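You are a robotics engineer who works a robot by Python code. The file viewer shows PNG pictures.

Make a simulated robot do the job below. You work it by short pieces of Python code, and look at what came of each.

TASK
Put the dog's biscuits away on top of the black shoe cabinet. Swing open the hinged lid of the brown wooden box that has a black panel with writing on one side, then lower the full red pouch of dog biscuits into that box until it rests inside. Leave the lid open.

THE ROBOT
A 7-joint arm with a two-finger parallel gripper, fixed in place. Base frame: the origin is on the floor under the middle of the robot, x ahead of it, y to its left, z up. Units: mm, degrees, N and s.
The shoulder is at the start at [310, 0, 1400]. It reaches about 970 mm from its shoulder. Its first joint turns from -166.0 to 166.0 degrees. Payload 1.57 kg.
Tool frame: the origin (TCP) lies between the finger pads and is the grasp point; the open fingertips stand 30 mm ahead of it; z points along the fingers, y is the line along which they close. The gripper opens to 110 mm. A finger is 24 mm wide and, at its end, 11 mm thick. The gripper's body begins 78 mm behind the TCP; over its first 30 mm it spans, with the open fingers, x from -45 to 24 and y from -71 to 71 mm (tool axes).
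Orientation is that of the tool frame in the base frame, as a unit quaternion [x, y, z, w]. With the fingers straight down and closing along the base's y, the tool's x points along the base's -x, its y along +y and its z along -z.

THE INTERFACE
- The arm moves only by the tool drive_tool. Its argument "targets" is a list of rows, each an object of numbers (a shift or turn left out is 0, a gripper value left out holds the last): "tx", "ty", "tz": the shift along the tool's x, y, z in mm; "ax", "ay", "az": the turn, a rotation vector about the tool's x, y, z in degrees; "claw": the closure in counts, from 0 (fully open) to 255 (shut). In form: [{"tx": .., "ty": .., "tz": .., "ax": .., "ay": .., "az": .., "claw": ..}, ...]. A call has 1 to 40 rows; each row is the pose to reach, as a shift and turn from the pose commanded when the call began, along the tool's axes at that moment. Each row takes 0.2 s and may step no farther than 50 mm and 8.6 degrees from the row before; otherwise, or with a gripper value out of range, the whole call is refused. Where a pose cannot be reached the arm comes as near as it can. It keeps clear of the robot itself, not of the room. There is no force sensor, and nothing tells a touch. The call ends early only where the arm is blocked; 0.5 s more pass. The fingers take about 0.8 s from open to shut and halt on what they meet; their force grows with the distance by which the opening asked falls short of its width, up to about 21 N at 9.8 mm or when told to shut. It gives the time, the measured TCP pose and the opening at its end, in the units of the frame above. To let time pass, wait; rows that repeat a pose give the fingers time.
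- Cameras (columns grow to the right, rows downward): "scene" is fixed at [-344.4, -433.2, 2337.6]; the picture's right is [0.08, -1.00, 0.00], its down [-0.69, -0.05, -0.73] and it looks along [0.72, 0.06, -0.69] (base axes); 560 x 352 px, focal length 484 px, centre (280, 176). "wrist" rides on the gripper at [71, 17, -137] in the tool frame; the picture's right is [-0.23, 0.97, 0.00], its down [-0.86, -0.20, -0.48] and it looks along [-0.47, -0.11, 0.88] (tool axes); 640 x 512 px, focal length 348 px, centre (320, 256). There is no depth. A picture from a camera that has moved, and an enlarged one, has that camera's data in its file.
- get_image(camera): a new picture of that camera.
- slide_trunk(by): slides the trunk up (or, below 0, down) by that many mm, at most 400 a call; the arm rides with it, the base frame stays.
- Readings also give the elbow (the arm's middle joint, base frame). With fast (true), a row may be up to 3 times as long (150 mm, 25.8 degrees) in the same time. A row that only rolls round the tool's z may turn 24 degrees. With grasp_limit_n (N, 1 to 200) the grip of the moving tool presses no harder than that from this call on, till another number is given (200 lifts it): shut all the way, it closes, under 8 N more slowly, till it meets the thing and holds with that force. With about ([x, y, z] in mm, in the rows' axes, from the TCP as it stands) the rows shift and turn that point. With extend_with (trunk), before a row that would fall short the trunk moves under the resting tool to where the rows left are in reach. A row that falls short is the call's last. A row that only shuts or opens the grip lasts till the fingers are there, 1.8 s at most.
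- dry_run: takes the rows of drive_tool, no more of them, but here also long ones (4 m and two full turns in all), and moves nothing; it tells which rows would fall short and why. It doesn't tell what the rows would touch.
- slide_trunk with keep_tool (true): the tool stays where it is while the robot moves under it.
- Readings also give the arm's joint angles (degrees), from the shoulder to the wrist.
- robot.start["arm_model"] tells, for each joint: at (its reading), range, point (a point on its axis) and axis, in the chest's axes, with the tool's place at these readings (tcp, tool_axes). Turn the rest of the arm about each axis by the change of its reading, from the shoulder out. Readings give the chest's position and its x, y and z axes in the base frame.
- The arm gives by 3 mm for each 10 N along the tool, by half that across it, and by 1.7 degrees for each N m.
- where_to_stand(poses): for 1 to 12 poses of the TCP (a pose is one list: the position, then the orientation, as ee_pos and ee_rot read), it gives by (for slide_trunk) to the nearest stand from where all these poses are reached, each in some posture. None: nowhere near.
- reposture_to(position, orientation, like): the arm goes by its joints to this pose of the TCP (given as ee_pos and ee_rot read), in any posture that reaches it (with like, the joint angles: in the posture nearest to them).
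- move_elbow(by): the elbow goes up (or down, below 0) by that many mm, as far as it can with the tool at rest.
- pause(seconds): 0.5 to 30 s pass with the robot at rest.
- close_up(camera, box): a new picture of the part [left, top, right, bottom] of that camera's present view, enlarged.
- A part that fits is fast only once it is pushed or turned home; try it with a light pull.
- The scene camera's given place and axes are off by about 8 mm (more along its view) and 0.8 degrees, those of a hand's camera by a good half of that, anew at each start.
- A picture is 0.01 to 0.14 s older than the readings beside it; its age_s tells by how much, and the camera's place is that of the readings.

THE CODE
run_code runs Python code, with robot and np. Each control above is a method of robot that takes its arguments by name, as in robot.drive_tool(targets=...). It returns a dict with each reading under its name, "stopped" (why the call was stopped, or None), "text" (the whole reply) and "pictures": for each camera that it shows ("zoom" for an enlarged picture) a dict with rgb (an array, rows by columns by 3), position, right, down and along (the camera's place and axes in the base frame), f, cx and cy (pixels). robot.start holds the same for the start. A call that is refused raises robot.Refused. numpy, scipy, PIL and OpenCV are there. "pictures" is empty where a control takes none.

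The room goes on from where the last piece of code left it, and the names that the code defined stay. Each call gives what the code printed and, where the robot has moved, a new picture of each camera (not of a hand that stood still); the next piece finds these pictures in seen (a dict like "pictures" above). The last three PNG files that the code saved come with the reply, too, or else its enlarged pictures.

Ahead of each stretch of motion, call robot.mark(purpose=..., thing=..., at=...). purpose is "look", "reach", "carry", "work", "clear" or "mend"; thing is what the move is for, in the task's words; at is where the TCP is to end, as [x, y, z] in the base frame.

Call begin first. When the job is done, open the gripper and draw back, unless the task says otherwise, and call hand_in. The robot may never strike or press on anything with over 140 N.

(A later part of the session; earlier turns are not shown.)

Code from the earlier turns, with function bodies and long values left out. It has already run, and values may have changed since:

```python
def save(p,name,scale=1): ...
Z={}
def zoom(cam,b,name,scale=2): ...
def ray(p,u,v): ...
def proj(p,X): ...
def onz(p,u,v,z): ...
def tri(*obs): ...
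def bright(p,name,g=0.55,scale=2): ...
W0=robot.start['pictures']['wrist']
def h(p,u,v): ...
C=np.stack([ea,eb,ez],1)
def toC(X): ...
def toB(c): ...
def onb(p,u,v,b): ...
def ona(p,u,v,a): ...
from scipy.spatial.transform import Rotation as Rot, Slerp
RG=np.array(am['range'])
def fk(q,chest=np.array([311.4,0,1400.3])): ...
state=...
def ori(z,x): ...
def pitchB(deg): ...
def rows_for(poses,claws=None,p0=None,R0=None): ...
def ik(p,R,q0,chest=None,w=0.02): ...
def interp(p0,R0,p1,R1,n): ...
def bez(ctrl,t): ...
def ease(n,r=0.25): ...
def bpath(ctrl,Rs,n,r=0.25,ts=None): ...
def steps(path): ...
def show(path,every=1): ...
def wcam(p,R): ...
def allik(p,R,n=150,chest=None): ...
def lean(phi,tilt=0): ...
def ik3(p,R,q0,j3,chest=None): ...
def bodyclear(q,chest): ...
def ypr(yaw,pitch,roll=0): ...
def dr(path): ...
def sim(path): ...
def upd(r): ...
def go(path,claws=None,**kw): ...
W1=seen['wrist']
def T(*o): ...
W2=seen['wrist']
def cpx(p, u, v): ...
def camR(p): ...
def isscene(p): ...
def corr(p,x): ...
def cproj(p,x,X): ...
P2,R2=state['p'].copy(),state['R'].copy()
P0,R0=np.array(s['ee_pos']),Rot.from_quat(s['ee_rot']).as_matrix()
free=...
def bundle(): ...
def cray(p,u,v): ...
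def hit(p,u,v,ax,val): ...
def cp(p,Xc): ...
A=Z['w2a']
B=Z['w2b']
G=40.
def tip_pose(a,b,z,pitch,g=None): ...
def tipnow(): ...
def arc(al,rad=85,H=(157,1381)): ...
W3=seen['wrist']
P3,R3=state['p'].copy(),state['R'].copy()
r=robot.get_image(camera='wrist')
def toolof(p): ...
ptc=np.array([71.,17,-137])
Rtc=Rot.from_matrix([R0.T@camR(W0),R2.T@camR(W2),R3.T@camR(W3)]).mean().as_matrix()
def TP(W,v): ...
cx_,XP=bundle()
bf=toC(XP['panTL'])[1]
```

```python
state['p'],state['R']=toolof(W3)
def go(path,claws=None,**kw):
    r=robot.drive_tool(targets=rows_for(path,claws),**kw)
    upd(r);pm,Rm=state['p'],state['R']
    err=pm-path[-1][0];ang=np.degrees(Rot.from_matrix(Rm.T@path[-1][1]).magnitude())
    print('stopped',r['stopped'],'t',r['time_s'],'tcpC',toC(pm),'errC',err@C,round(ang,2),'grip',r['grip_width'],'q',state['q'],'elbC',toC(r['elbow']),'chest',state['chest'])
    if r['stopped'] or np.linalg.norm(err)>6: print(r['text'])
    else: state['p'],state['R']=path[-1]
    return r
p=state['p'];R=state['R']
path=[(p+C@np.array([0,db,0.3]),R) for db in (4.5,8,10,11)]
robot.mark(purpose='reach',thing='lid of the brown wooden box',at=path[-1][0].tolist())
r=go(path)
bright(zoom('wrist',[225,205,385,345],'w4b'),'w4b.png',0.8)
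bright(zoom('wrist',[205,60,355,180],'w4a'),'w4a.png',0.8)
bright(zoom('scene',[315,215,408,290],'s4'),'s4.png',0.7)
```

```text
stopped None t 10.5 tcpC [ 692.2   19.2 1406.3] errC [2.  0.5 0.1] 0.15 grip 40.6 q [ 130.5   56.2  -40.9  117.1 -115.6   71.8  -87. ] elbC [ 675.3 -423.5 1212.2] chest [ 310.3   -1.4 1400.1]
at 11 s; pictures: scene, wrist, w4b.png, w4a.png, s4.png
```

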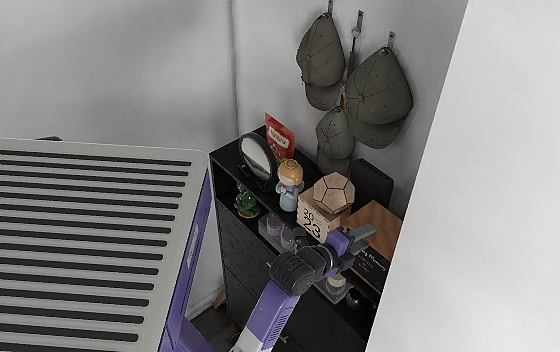

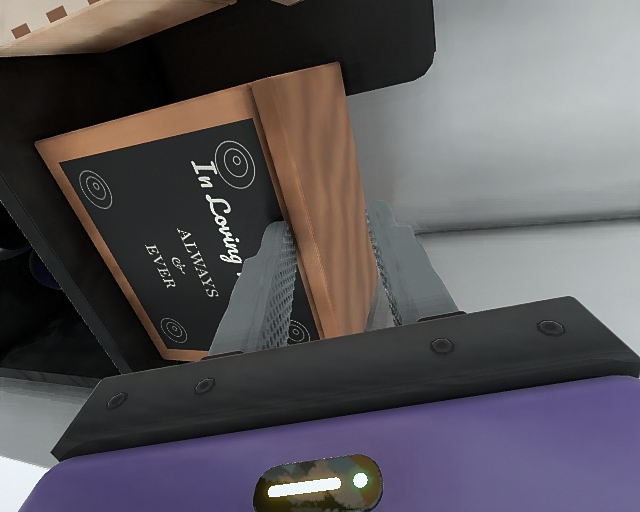

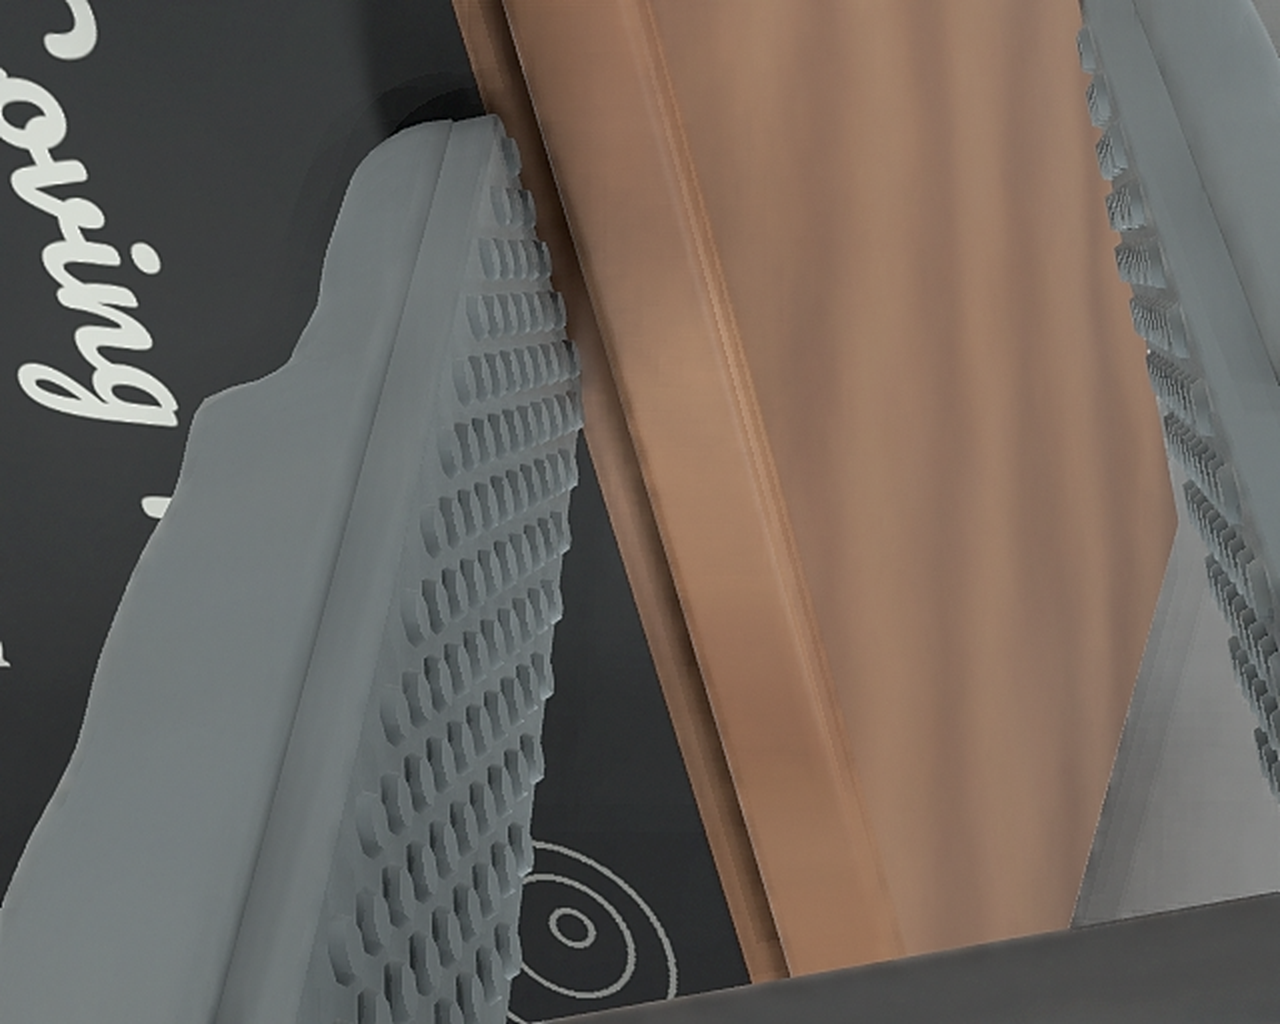

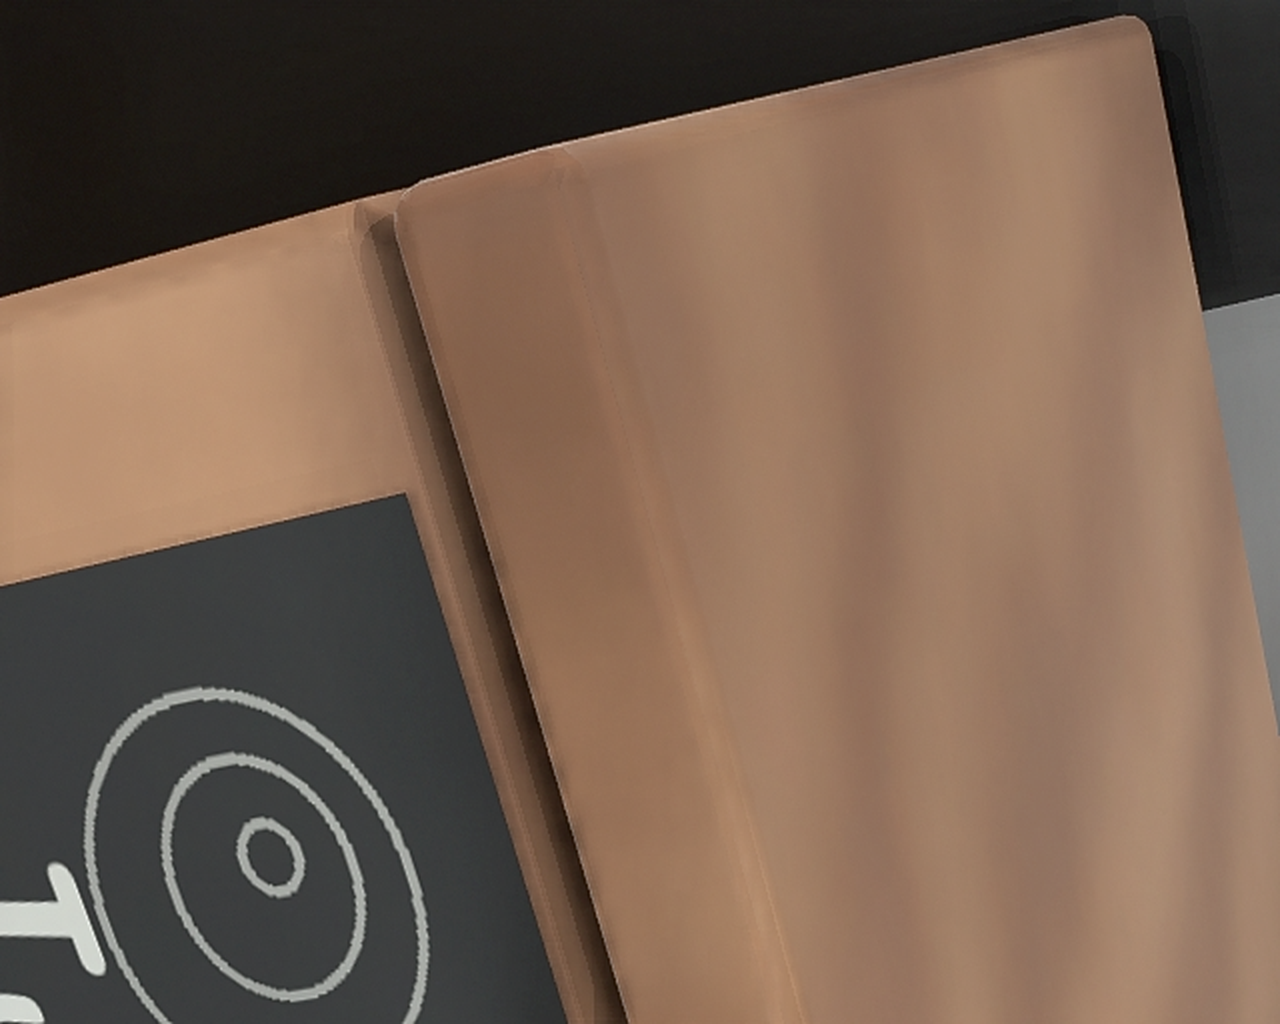

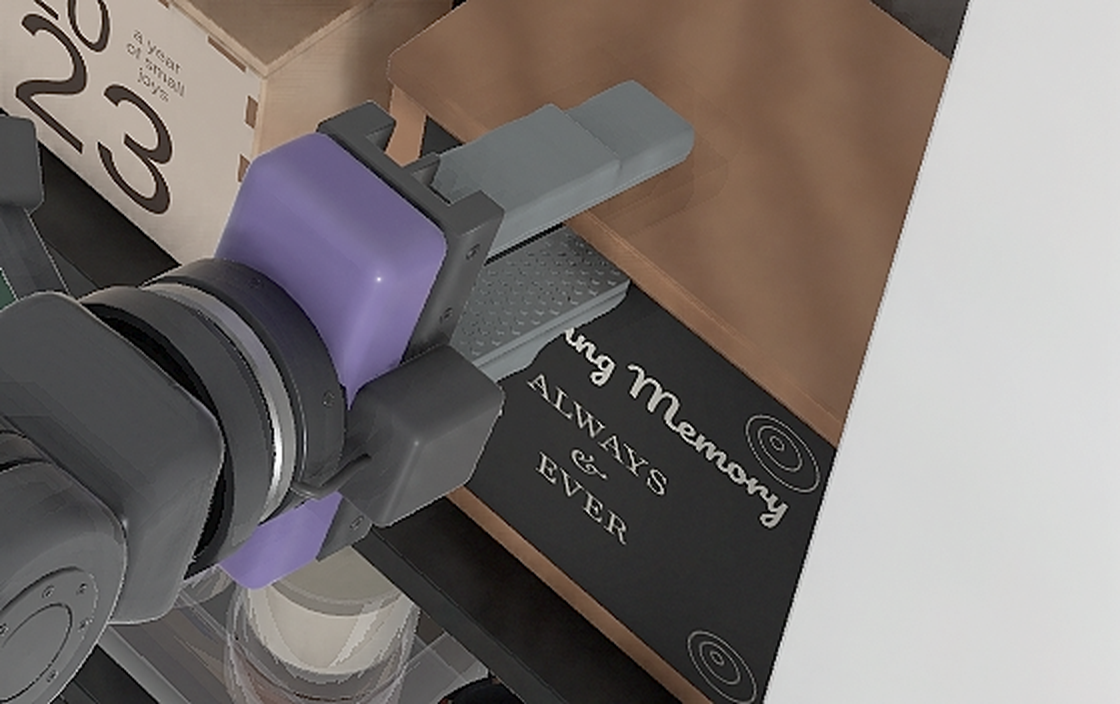

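```python
p=state['p'];R=state['R']
path=[(p+C@np.array([0,db,dz]),R) for db,dz in ((0,2),(0.4,4.5),(1.2,7.5),(2.2,11),(3.6,14.5),(5,17))]
robot.mark(purpose='work',thing='lid of the brown wooden box',at=path[-1][0].tolist())
r=go(path)
bright(zoom('wrist',[160,50,460,350],'w5'),'w5.png',0.8)
bright(zoom('scene',[315,190,408,290],'s5'),'s5.png',0.7)
```

```text
stopped None t 12.2 tcpC [ 692.6   24.7 1423.3] errC [2.4 1.  0.1] 0.15 grip 40.4 q [ 129.3   58.7  -40.   115.8 -115.    72.1  -85.8] elbC [ 678.2 -415.6 1228.5] chest [ 310.4   -1.6 1400.1]
at 12 s; pictures: scene, wrist, w5.png, s5.png
```

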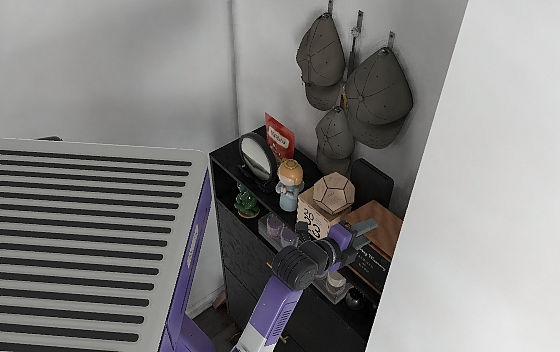

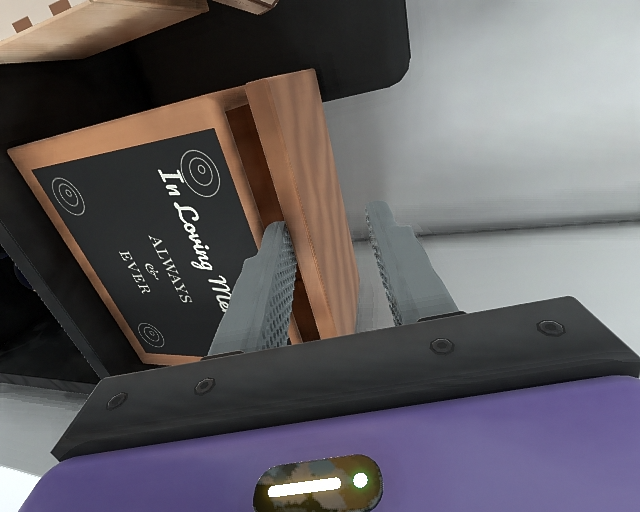

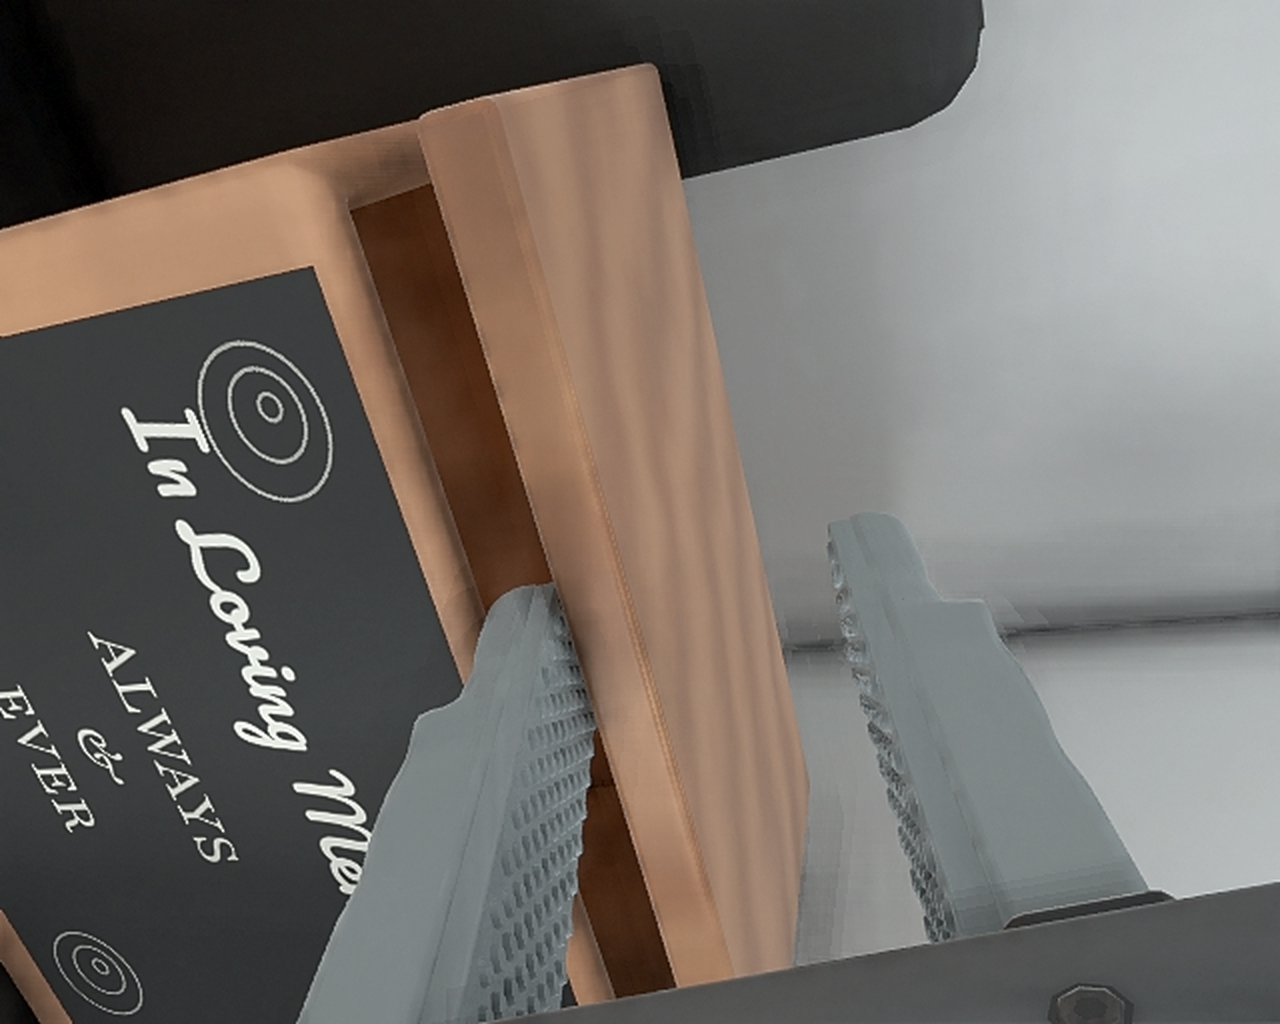

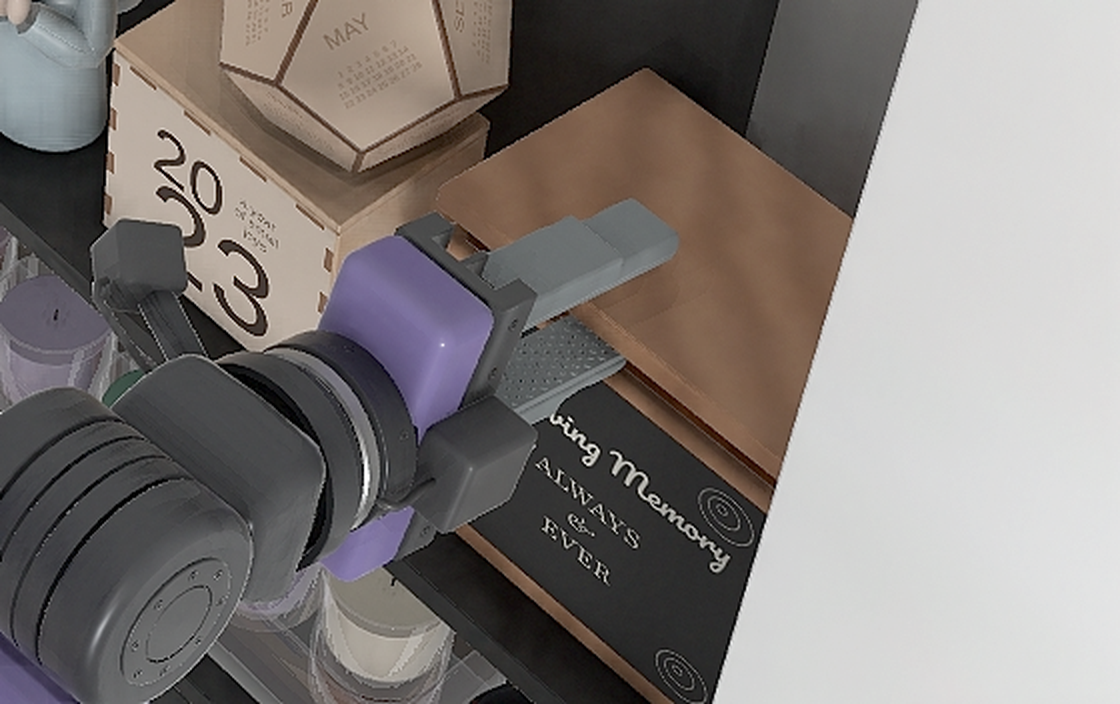

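```python
H=(154.,1380.)
t0=toC(state['p']+state['R']@np.array([0,-G/2,30.]));print(t0)
Rc=state['R']
def lidpose(al,rad,th):
    R=pitchB(th);b,z=arc(al,rad,H)
    return toB([t0[0],b,z])-R@np.array([0,-G/2,30.]),R
als=[10,13,17.5,23,30,38,46,54,62,69,75,79,81]
rads=[104,97,91,87]+[85]*9
path=[lidpose(al,rd,17+30*max(0,al-13)/87) for al,rd in zip(als,rads)]
rest=[lidpose(al,85,17+30*(al-13)/87) for al in (90,100,110)]
t=dr(path+rest);print(steps(path),t)
if t.startswith('every'):
    robot.mark(purpose='work',thing='lid of the brown wooden box',at=path[-1][0].tolist())
    r=go(path)
    bright(zoom('scene',[305,150,425,290],'s6'),'s6.png',0.7)
    bright(seen['wrist'] if False else robot.get_image(camera='wrist')['pictures']['wrist'],'w6.png',0.7)
```

```text
[ 690.1   46.4 1395.2]
(np.float64(13.578881271485908), np.float64(2.7586206896551784)) every row is in reach
stopped None t 15.1 tcpC [ 692.8  131.7 1498.5] errC [ 2.7  0.9 -0.1] 0.24 grip 40.4 q [ 111.6   88.8  -43.    79.5 -108.    86.2  -85.2] elbC [ 684.8 -298.7 1422.3] chest [ 310.6   -1.9 1400.1]
at 15 s; pictures: scene, wrist, s6.png, w6.png
```

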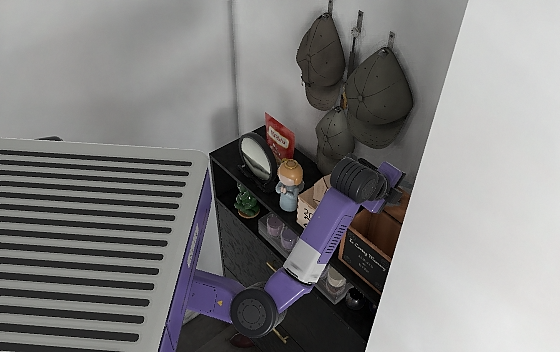

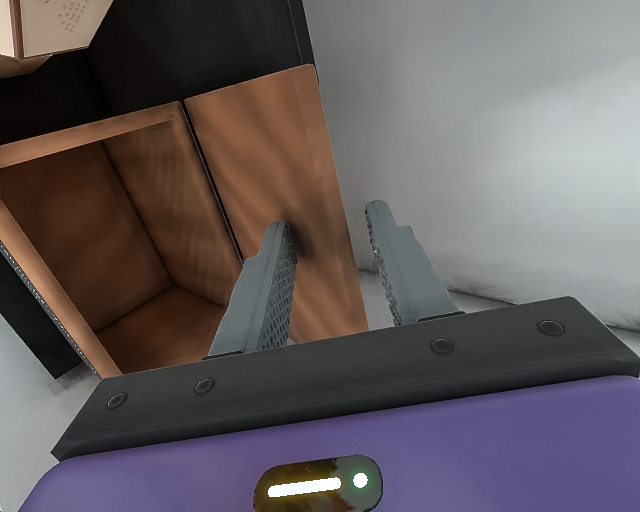

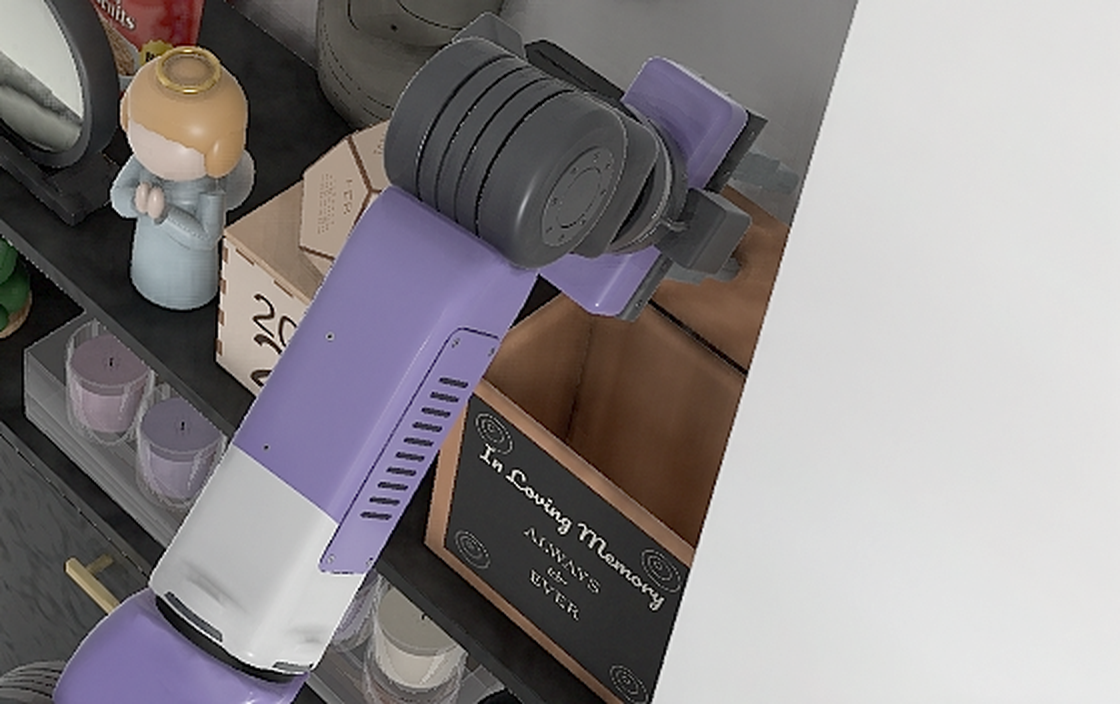

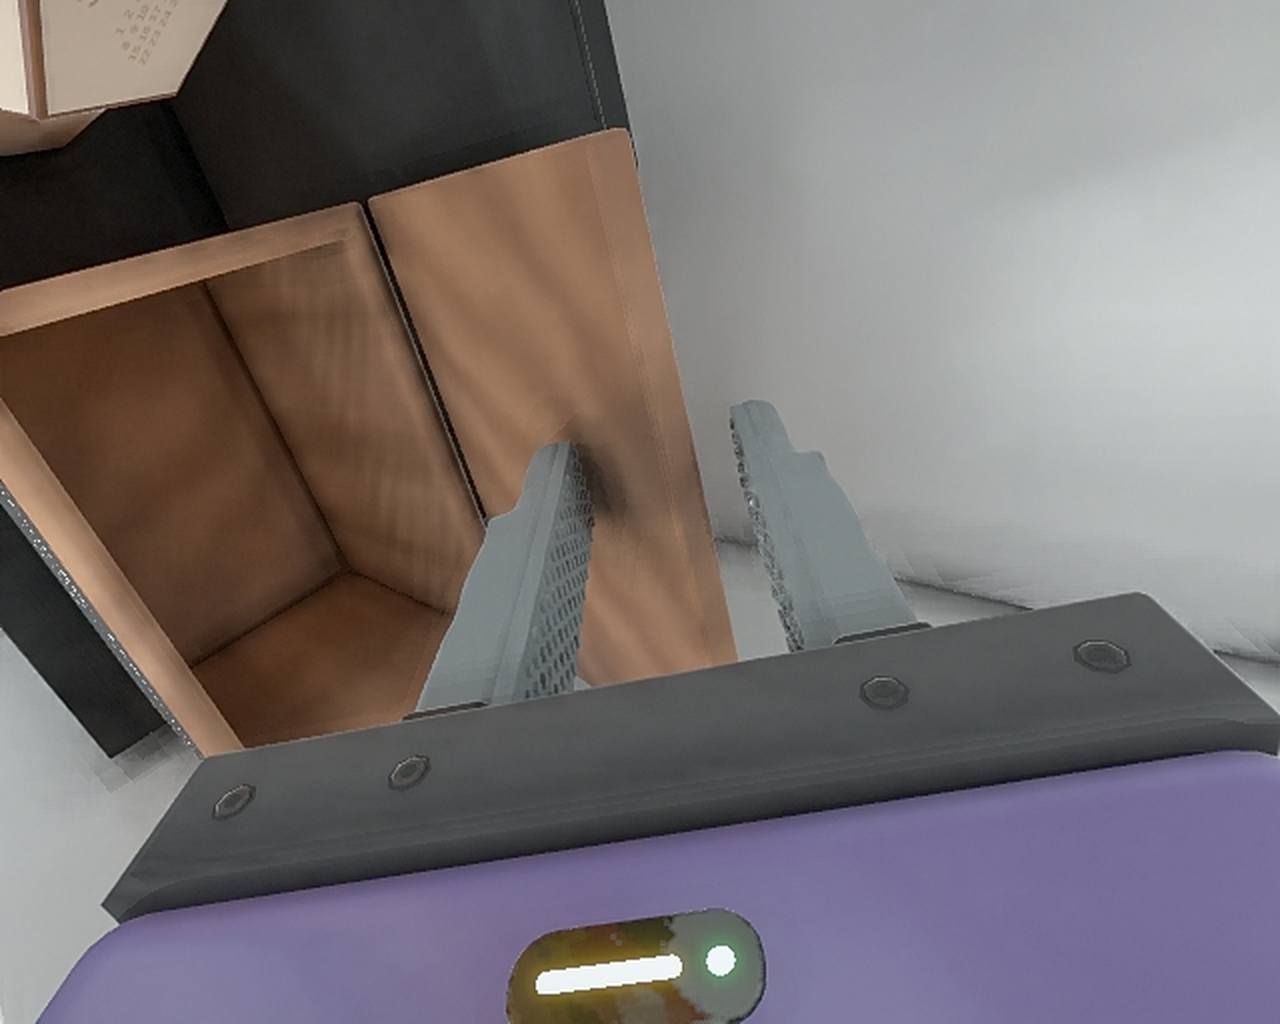

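```python
W6=seen['wrist']
zr=1378.3
for n,(u,v) in dict(outBL=(361,203),inBL=(347,240),outL=(0,291),inL=(0,336),inF1=(0,398),inF2=(245,748),outF1=(0,478),outF2=(208,755),outB=(484,520)).items(): print(n,hit(W6,u,v,2,zr))
print('floor BR',[hit(W6,345,571,2,z) for z in (1236,1240,1250)], 'floor R',hit(W6,191,666,2,1238),'floor B',hit(W6,206,283,2,1238),'BR vertical',hit(W6,452,614,1,145))
print('lid',hit(W6,370,200,0,612.5),hit(W6,585,133,0,612.5),hit(W6,630,128,0,612.5))
print('black base',hit(W6,168,110,2,1229.5),hit(W6,226,228,2,1229.5))
path=[lidpose(al,85,17+30*(al-13)/87) for al in (84,89,94,98,100)]
robot.mark(purpose='work',thing='lid of the brown wooden box',at=path[-1][0].tolist())
r=go(path)
W7=robot.get_image(camera='wrist')['pictures']['wrist'];bright(W7,'w7.png',0.7)
bright(zoom('scene',[305,150,425,290],'s7'),'s7.png',0.7)
```

```text
outBL [ 616.1  153.1 1378.3]
inBL [ 624.9  144.1 1378.3]
outL [ 615.8   59.7 1378.3]
inL [ 624.6   54.9 1378.3]
inF1 [ 637.    48.1 1378.3]
inF2 [ 752.3   48.9 1378.3]
outF1 [ 653.4   39.2 1378.3]
outF2 [ 746.9   40.4 1378.3]
outB [ 730.4  153.5 1378.3]
floor BR [array([ 782.9,  142.1, 1236. ]), array([ 781.1,  140.9, 1240. ]), array([ 776.6,  137.9, 1250. ])] floor R [ 783.1   59.8 1238. ] floor B [ 629.2  144.5 1238. ] BR vertical [ 783.1  145.  1335.6]
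lid [ 612.5  251.9 1208.7] [ 612.5  223.2 1410.4] [ 612.5  303.2 1360.4]
black base [ 562.   165.3 1229.5] [ 609.9  166.  1229.5]
stopped None t 16.6 tcpC [ 693.1  164.1 1497.4] errC [ 3.1  1.2 -1.9] 0.46 grip 40.4 q [ 105.1   95.   -45.9   65.3 -107.2   88.8  -89.2] elbC [ 656.9 -264.6 1459.5] chest [ 310.6   -1.9 1400.1]
at 17 s; pictures: scene, wrist, w7.png, s7.png
```

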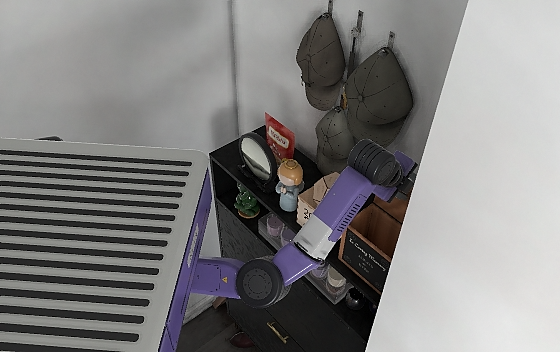

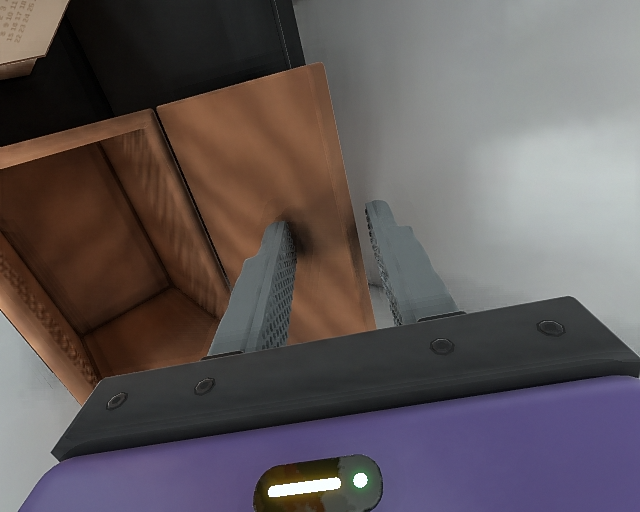

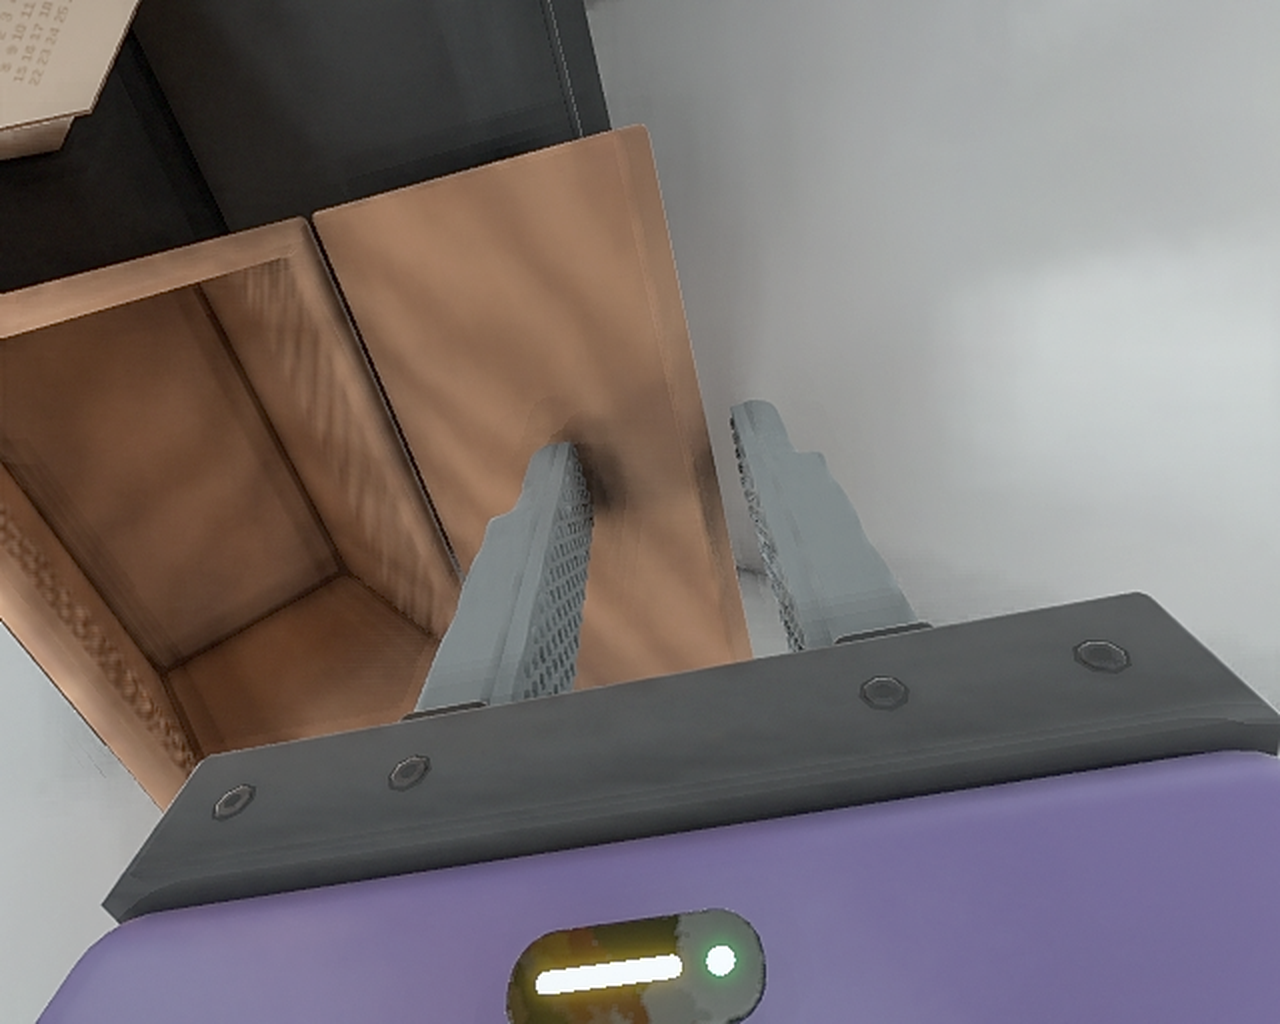

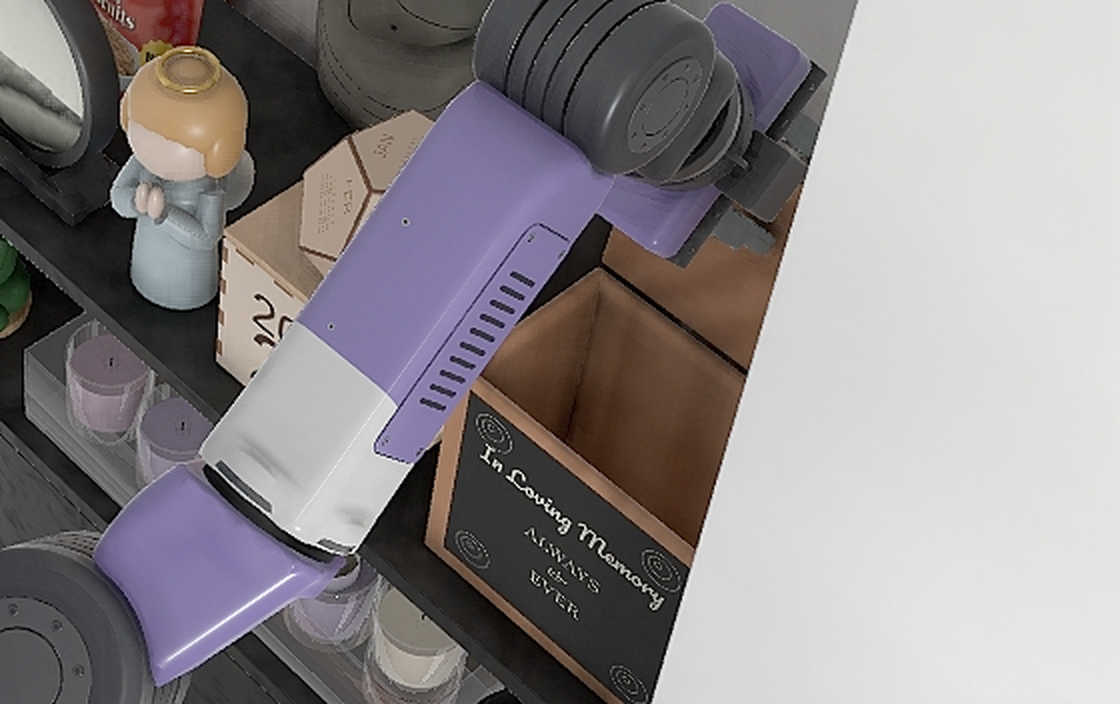

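```python
f=Z['f']
for n,(u,v) in dict(hook1=(377,5),hook1b=(374,42),hook3=(582,120),hook4=(415,322),cap1brim=(355,370),cap1R=(427,215),cap3brim=(540,498)).items(): print(n,hit(f,u,v,1,255))
for b in (120,140,160,180,200,220):
    print(b,'btn1',hit(f,303,195,1,b),'L1',hit(f,263,200,1,b),'brimL',hit(f,293,310,1,b),'btn3',hit(f,477,330,1,b),'btn4',hit(f,361,466,1,b))
def ctri(*obs):
    A_=np.zeros((3,3));b_=np.zeros(3);rs=[cray(*o) for o in obs]
    for o,d in rs:
        M=np.eye(3)-np.outer(d,d);A_+=M;b_+=M@o
    X=np.linalg.solve(A_,b_);return X,np.round([np.linalg.norm(np.cross(X-o,d)) for o,d in rs],1)
print('black TR',ctri((W2,760,235),(f,588,605)))
print('cap4 eyelet',ctri((Z['w1p'],262,861),(Z['a'],976,333)))
print('lid TL',ctri((W7,314,214),(Z['s7'],603,262)))
print('halo',[hit(Z['a'],778,450,1,b) for b in (50,70,90)],'dod top',[hit(f,395,577,1,b) for b in (90,110,130)])
print('mirror top',[hit(Z['a'],505,228,1,b) for b in (70,90,110)],[hit(W1,650,520,1,b) for b in (70,90,110)])
bright(zoom('scene',[280,0,375,120],'cap1'),'cap1.png',0.6)
bright(zoom('scene',[235,105,328,200],'p7'),'p7.png',0.6)
```

```text
hook1 [ 297.3  255.  1798.5]
hook1b [ 297.4  255.  1769.1]
hook3 [ 501.5  255.  1787.5]
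hook4 [ 371.7  255.  1549.6]
cap1brim [ 308.   255.  1463.8]
cap1R [ 371.1  255.  1651.6]
cap3brim [ 528.6  255.  1459. ]
120 btn1 [ 367.2  120.  1718. ] L1 [ 324.3  120.  1694.3] brimL [ 363.2  120.  1615.7] btn3 [ 543.9  120.  1694.6] btn4 [ 449.8  120.  1514.2]
140 btn1 [ 346.6  140.  1701.2] L1 [ 302.6  140.  1676.9] brimL [ 342.6  140.  1596.1] btn3 [ 528.2  140.  1677.2] btn4 [ 431.5  140.  1491.9]
160 btn1 [ 326.1  160.  1684.5] L1 [ 280.9  160.  1659.5] brimL [ 321.9  160.  1576.6] btn3 [ 512.5  160.  1659.8] btn4 [ 413.3  160.  1469.6]
180 btn1 [ 305.6  180.  1667.7] L1 [ 259.2  180.  1642.1] brimL [ 301.3  180.  1557.1] btn3 [ 496.8  180.  1642.4] btn4 [ 395.   180.  1447.3]
200 btn1 [ 285.1  200.  1651. ] L1 [ 237.5  200.  1624.7] brimL [ 280.7  200.  1537.6] btn3 [ 481.1  200.  1625.1] btn4 [ 376.7  200.  1425.1]
220 btn1 [ 264.5  220.  1634.2] L1 [ 215.8  220.  1607.3] brimL [ 260.1  220.  1518. ] btn3 [ 465.4  220.  1607.7] btn4 [ 358.4  220.  1402.8]
black TR (array([ 633.1,  195.8, 1449.1]), array([1.7, 1.7]))
cap4 eyelet (array([ 327.6,  227.3, 1344.6]), array([0.6, 0.6]))
lid TL (array([ 613.4,  156.5, 1379.5]), array([1.1, 1.1]))
halo [array([ 393.6,   50. , 1425.7]), array([ 371.7,   70. , 1398.4]), array([ 349.8,   90. , 1371.1])] dod top [array([ 523.9,   90. , 1465.7]), array([ 507.,  110., 1441.]), array([ 490. ,  130. , 1416.4])]
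mirror top [array([ 191.5,   70. , 1401.5]), array([ 164.4,   90. , 1374.3]), array([ 137.2,  110. , 1347.1])] [array([ 232. ,   70. , 1412.3]), array([ 228.9,   90. , 1401.2]), array([ 225.7,  110. , 1390. ])]
at 17 s; pictures: cap1.png, p7.png
```

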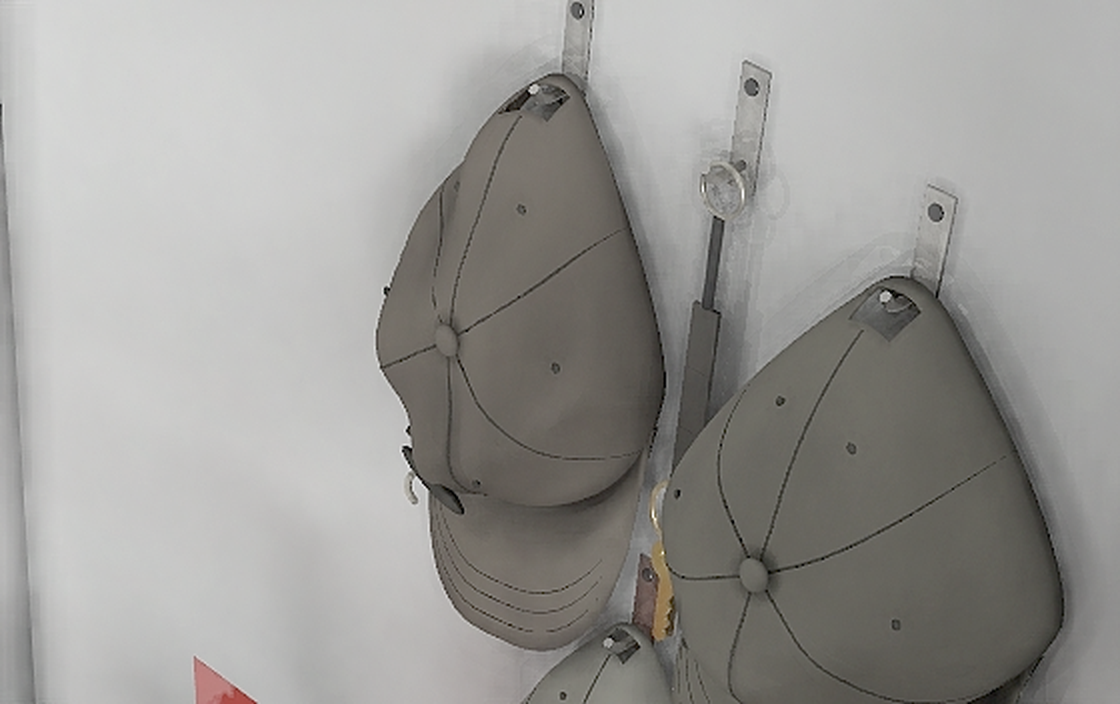

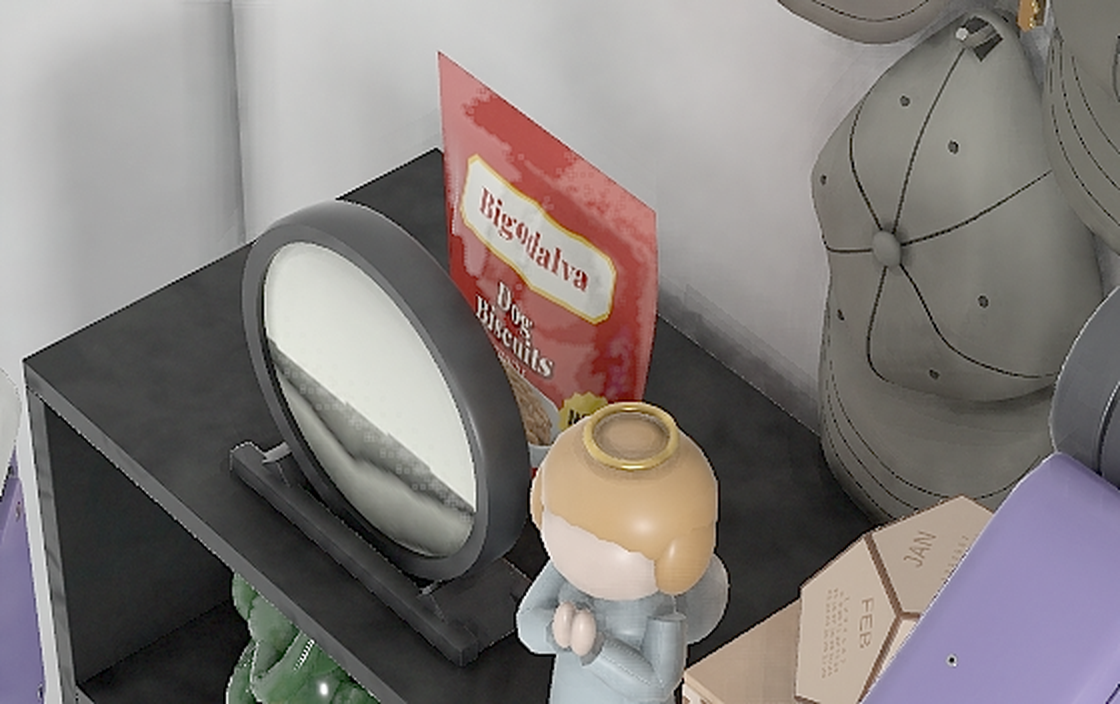

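```python
def feas(p,R,chest=None,q0=None):
    best=None;q=np.array([80,110,-90,50,-80,100,-70.]) if q0 is None else q0
    for j3 in range(-140,-19,10):
        qq,e=ik3(p,R,q,j3,chest)
        if e<1:
            m=np.minimum(qq-RG[:,0],RG[:,1]-qq).min()
            if qq[3]>12 and (best is None or m>best[0]): best=(round(m,1),qq.round().tolist())
    return best
PH=10;DG=188.  # TCP above pouch bottom
def hold(a,b,z,tilt,ph=None):  # pouch bottom centre -> TCP pose
    ph=PH if ph is None else ph
    t=np.radians(tilt);return toB([a,b-DG*np.sin(t),z+DG*np.cos(t)]),lean(ph,tilt)
print((C.T@lean(10,20)).round(2).T)
keys=[(229.5,147,1230,0),(229,150,1280,6),(225,160,1340,14),(225,165,1400,24),(235,160,1445,32),(330,120,1470,36),(450,95,1480,36),(580,95,1475,34),(690,100,1440,28),(703,100,1405,22),(703,103,1350,14),(703,100,1290,8),(703,97,1240,3)]
for dz in (0,33):
  print('trunk',dz)
  for k in keys:
    p,R=hold(*k);print(k,toC(p).round(),feas(p,R,state['chest']+[0,0,dz]))
```

```text
[[-1.   0.1 -0.2]
 [ 0.   0.9  0.3]
 [ 0.2  0.3 -0.9]]
trunk 0
(229.5, 147, 1230, 0) [ 230.  147. 1418.] (np.float64(6.3), [54.0, 118.0, -100.0, 48.0, -71.0, 108.0, -54.0])
(229, 150, 1280, 6) [ 229.  130. 1467.] (np.float64(3.8), [59.0, 120.0, -90.0, 56.0, -76.0, 109.0, -48.0])
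(225, 160, 1340, 14) [ 225.  115. 1522.] (np.float64(1.8), [62.0, 122.0, -80.0, 62.0, -83.0, 111.0, -43.0])
(225, 165, 1400, 24) [ 225.   89. 1572.] (np.float64(0.3), [67.0, 124.0, -70.0, 72.0, -89.0, 112.0, -37.0])
(235, 160, 1445, 32) [ 235.   60. 1604.] (np.float64(-0.3), [71.0, 122.0, -60.0, 82.0, -95.0, 115.0, -32.0])
(330, 120, 1470, 36) [ 330.    9. 1622.] (np.float64(1.0), [92.0, 123.0, -50.0, 96.0, -88.0, 112.0, -32.0])
(450, 95, 1480, 36) [ 450.  -16. 1632.] (np.float64(-0.8), [105.0, 116.0, -40.0, 97.0, -90.0, 116.0, -45.0])
(580, 95, 1475, 34) [ 580.  -10. 1631.] (np.float64(3.4), [124.0, 121.0, -50.0, 88.0, -80.0, 99.0, -66.0])
(690, 100, 1440, 28) [ 690.   12. 1606.] (np.float64(7.5), [117.0, 114.0, -50.0, 70.0, -92.0, 108.0, -84.0])
(703, 100, 1405, 22) [ 703.   30. 1579.] (np.float64(7.3), [114.0, 117.0, -60.0, 62.0, -88.0, 106.0, -89.0])
(703, 103, 1350, 14) [ 703.   58. 1532.] (np.float64(7.2), [108.0, 117.0, -70.0, 55.0, -88.0, 106.0, -92.0])
(703, 100, 1290, 8) [ 703.   74. 1476.] (np.float64(8.3), [104.0, 116.0, -80.0, 53.0, -84.0, 104.0, -93.0])
(703, 97, 1240, 3) [ 703.   87. 1428.] (np.float64(9.0), [100.0, 115.0, -90.0, 50.0, -81.0, 102.0, -95.0])
trunk 33
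(229.5, 147, 1230, 0) [ 230.  147. 1418.] (np.float64(8.2), [57.0, 116.0, -100.0, 53.0, -71.0, 104.0, -50.0])
(229, 150, 1280, 6) [ 229.  130. 1467.] (np.float64(6.1), [61.0, 118.0, -90.0, 61.0, -77.0, 106.0, -45.0])
(225, 160, 1340, 14) [ 225.  115. 1522.] (np.float64(4.4), [65.0, 120.0, -80.0, 68.0, -83.0, 109.0, -40.0])
(225, 165, 1400, 24) [ 225.   89. 1572.] (np.float64(3.3), [69.0, 121.0, -70.0, 78.0, -89.0, 110.0, -33.0])
(235, 160, 1445, 32) [ 235.   60. 1604.] (np.float64(0.3), [72.0, 119.0, -60.0, 88.0, -96.0, 115.0, -28.0])
(330, 120, 1470, 36) [ 330.    9. 1622.] (np.float64(2.2), [92.0, 119.0, -50.0, 101.0, -90.0, 113.0, -29.0])
(450, 95, 1480, 36) [ 450.  -16. 1632.] (np.float64(-0.2), [119.0, 124.0, -50.0, 103.0, -78.0, 96.0, -44.0])
(580, 95, 1475, 34) [ 580.  -10. 1631.] (np.float64(7.5), [125.0, 117.0, -50.0, 94.0, -82.0, 99.0, -63.0])
(690, 100, 1440, 28) [ 690.   12. 1606.] (np.float64(8.6), [119.0, 109.0, -50.0, 76.0, -93.0, 106.0, -81.0])
(703, 100, 1405, 22) [ 703.   30. 1579.] (np.float64(11.0), [117.0, 113.0, -60.0, 69.0, -89.0, 104.0, -86.0])
(703, 103, 1350, 14) [ 703.   58. 1532.] (np.float64(10.3), [110.0, 114.0, -70.0, 62.0, -88.0, 104.0, -89.0])
(703, 100, 1290, 8) [ 703.   74. 1476.] (np.float64(11.0), [107.0, 113.0, -80.0, 59.0, -85.0, 102.0, -90.0])
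(703, 97, 1240, 3) [ 703.   87. 1428.] (np.float64(11.4), [103.0, 113.0, -90.0, 55.0, -81.0, 99.0, -92.0])
at 17 s; pictures: none, as the robot has not moved
```

```python
robot.mark(purpose='clear',thing='lid of the brown wooden box',at=(state['p']+[0,0,33]).tolist())
pc,Rc=state['p']+[0,0,33],state['R']
r=robot.slide_trunk(by=33);upd(r);print(r['text'],(state['p']-pc)@C)
state['p'],state['R']=pc,Rc
pg=toB([219,134,1482]);Rg=lean(10,9)
for c2 in ([430,-10,1570],[430,10,1600],[430,20,1560]):
  for Rs in ([state['R'],Rg],[state['R'],lean(0,38),Rg]):
    path=bpath([state['p'],toB([680,40,1590]),toB(c2),toB([215,40,1560]),pg],Rs,20,r=0.2)
    print(c2,len(Rs),np.round(steps(path),1),dr(path+[(toB([229.5,147,1415]),lean(10,2))]))
```

```text
time_s: 17.6
ee_pos: [516.8, -697.1, 1532.1]
ee_rot: [0.86, 0.355, 0.139, 0.339]
grip_width: 40.3
joint angles: [105.2, 95.2, -46.0, 65.4, -107.1, 88.7, -89.1]
elbow: [237.3, -373.0, 1493.4]
trunk travel left (down, up): [-608.0, 2.0]
chest position: [310.2, -2.4, 1431.5]
chest axes: [[1.0, 0.0, -0.0003], [0.0, 1.0, 0.0011], [0.0003, -0.0011, 1.0]] [ 1.9  1.5 -0.2]
[430, -10, 1570] 2 [44.   2.2] would fall short: row 11, 12, 13, 14, 15, 16, 17, 18, 19, 20, 21 (row 11: the arm would meet the robot's body; short by 12.0 mm and 1.0 degrees; another posture of the arm reaches the last pose; with extend_with the robot looks for a place from which the rows 
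[430, -10, 1570] 3 [44.   3.8] would fall short: row 14, 15, 16, 17, 18, 19, 20, 21 (row 14: the arm would meet the robot's body; short by 19.0 mm and 2.0 degrees; another posture of the arm reaches the last pose; with extend_with the robot looks for a place from which the rows are in reach
[430, 10, 1600] 2 [44.   2.2] would fall short: row 11, 12, 13, 14, 15, 16, 17, 18, 19, 20, 21 (row 11: the arm would meet the robot's body; short by 40.0 mm and 2.0 degrees; another posture of the arm reaches the last pose; with extend_with the robot looks for a place from which the rows 
[430, 10, 1600] 3 [44.   3.8] would fall short: row 14, 15, 16, 17, 18, 19, 20, 21 (row 14: the arm would meet the robot's body; short by 36.0 mm and 4.0 degrees; another posture of the arm reaches the last pose; with extend_with the robot looks for a place from which the rows are in reach
[430, 20, 1560] 2 [44.   2.2] would fall short: row 12, 13, 14, 15, 16, 17, 18, 19, 20, 21 (row 12: the arm would meet the robot's body; short by 40.0 mm and 2.0 degrees; another posture of the arm reaches the last pose; with extend_with the robot looks for a place from which the rows are 
[430, 20, 1560] 3 [44.   3.8] would fall short: row 14, 15, 16, 17, 18, 19, 20, 21 (row 14: the arm would meet the robot's body; short by 12.0 mm and 1.0 degrees; another posture of the arm reaches the last pose; with extend_with the robot looks for a place from which the rows are in reach
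at 18 s; pictures: scene, wrist
```

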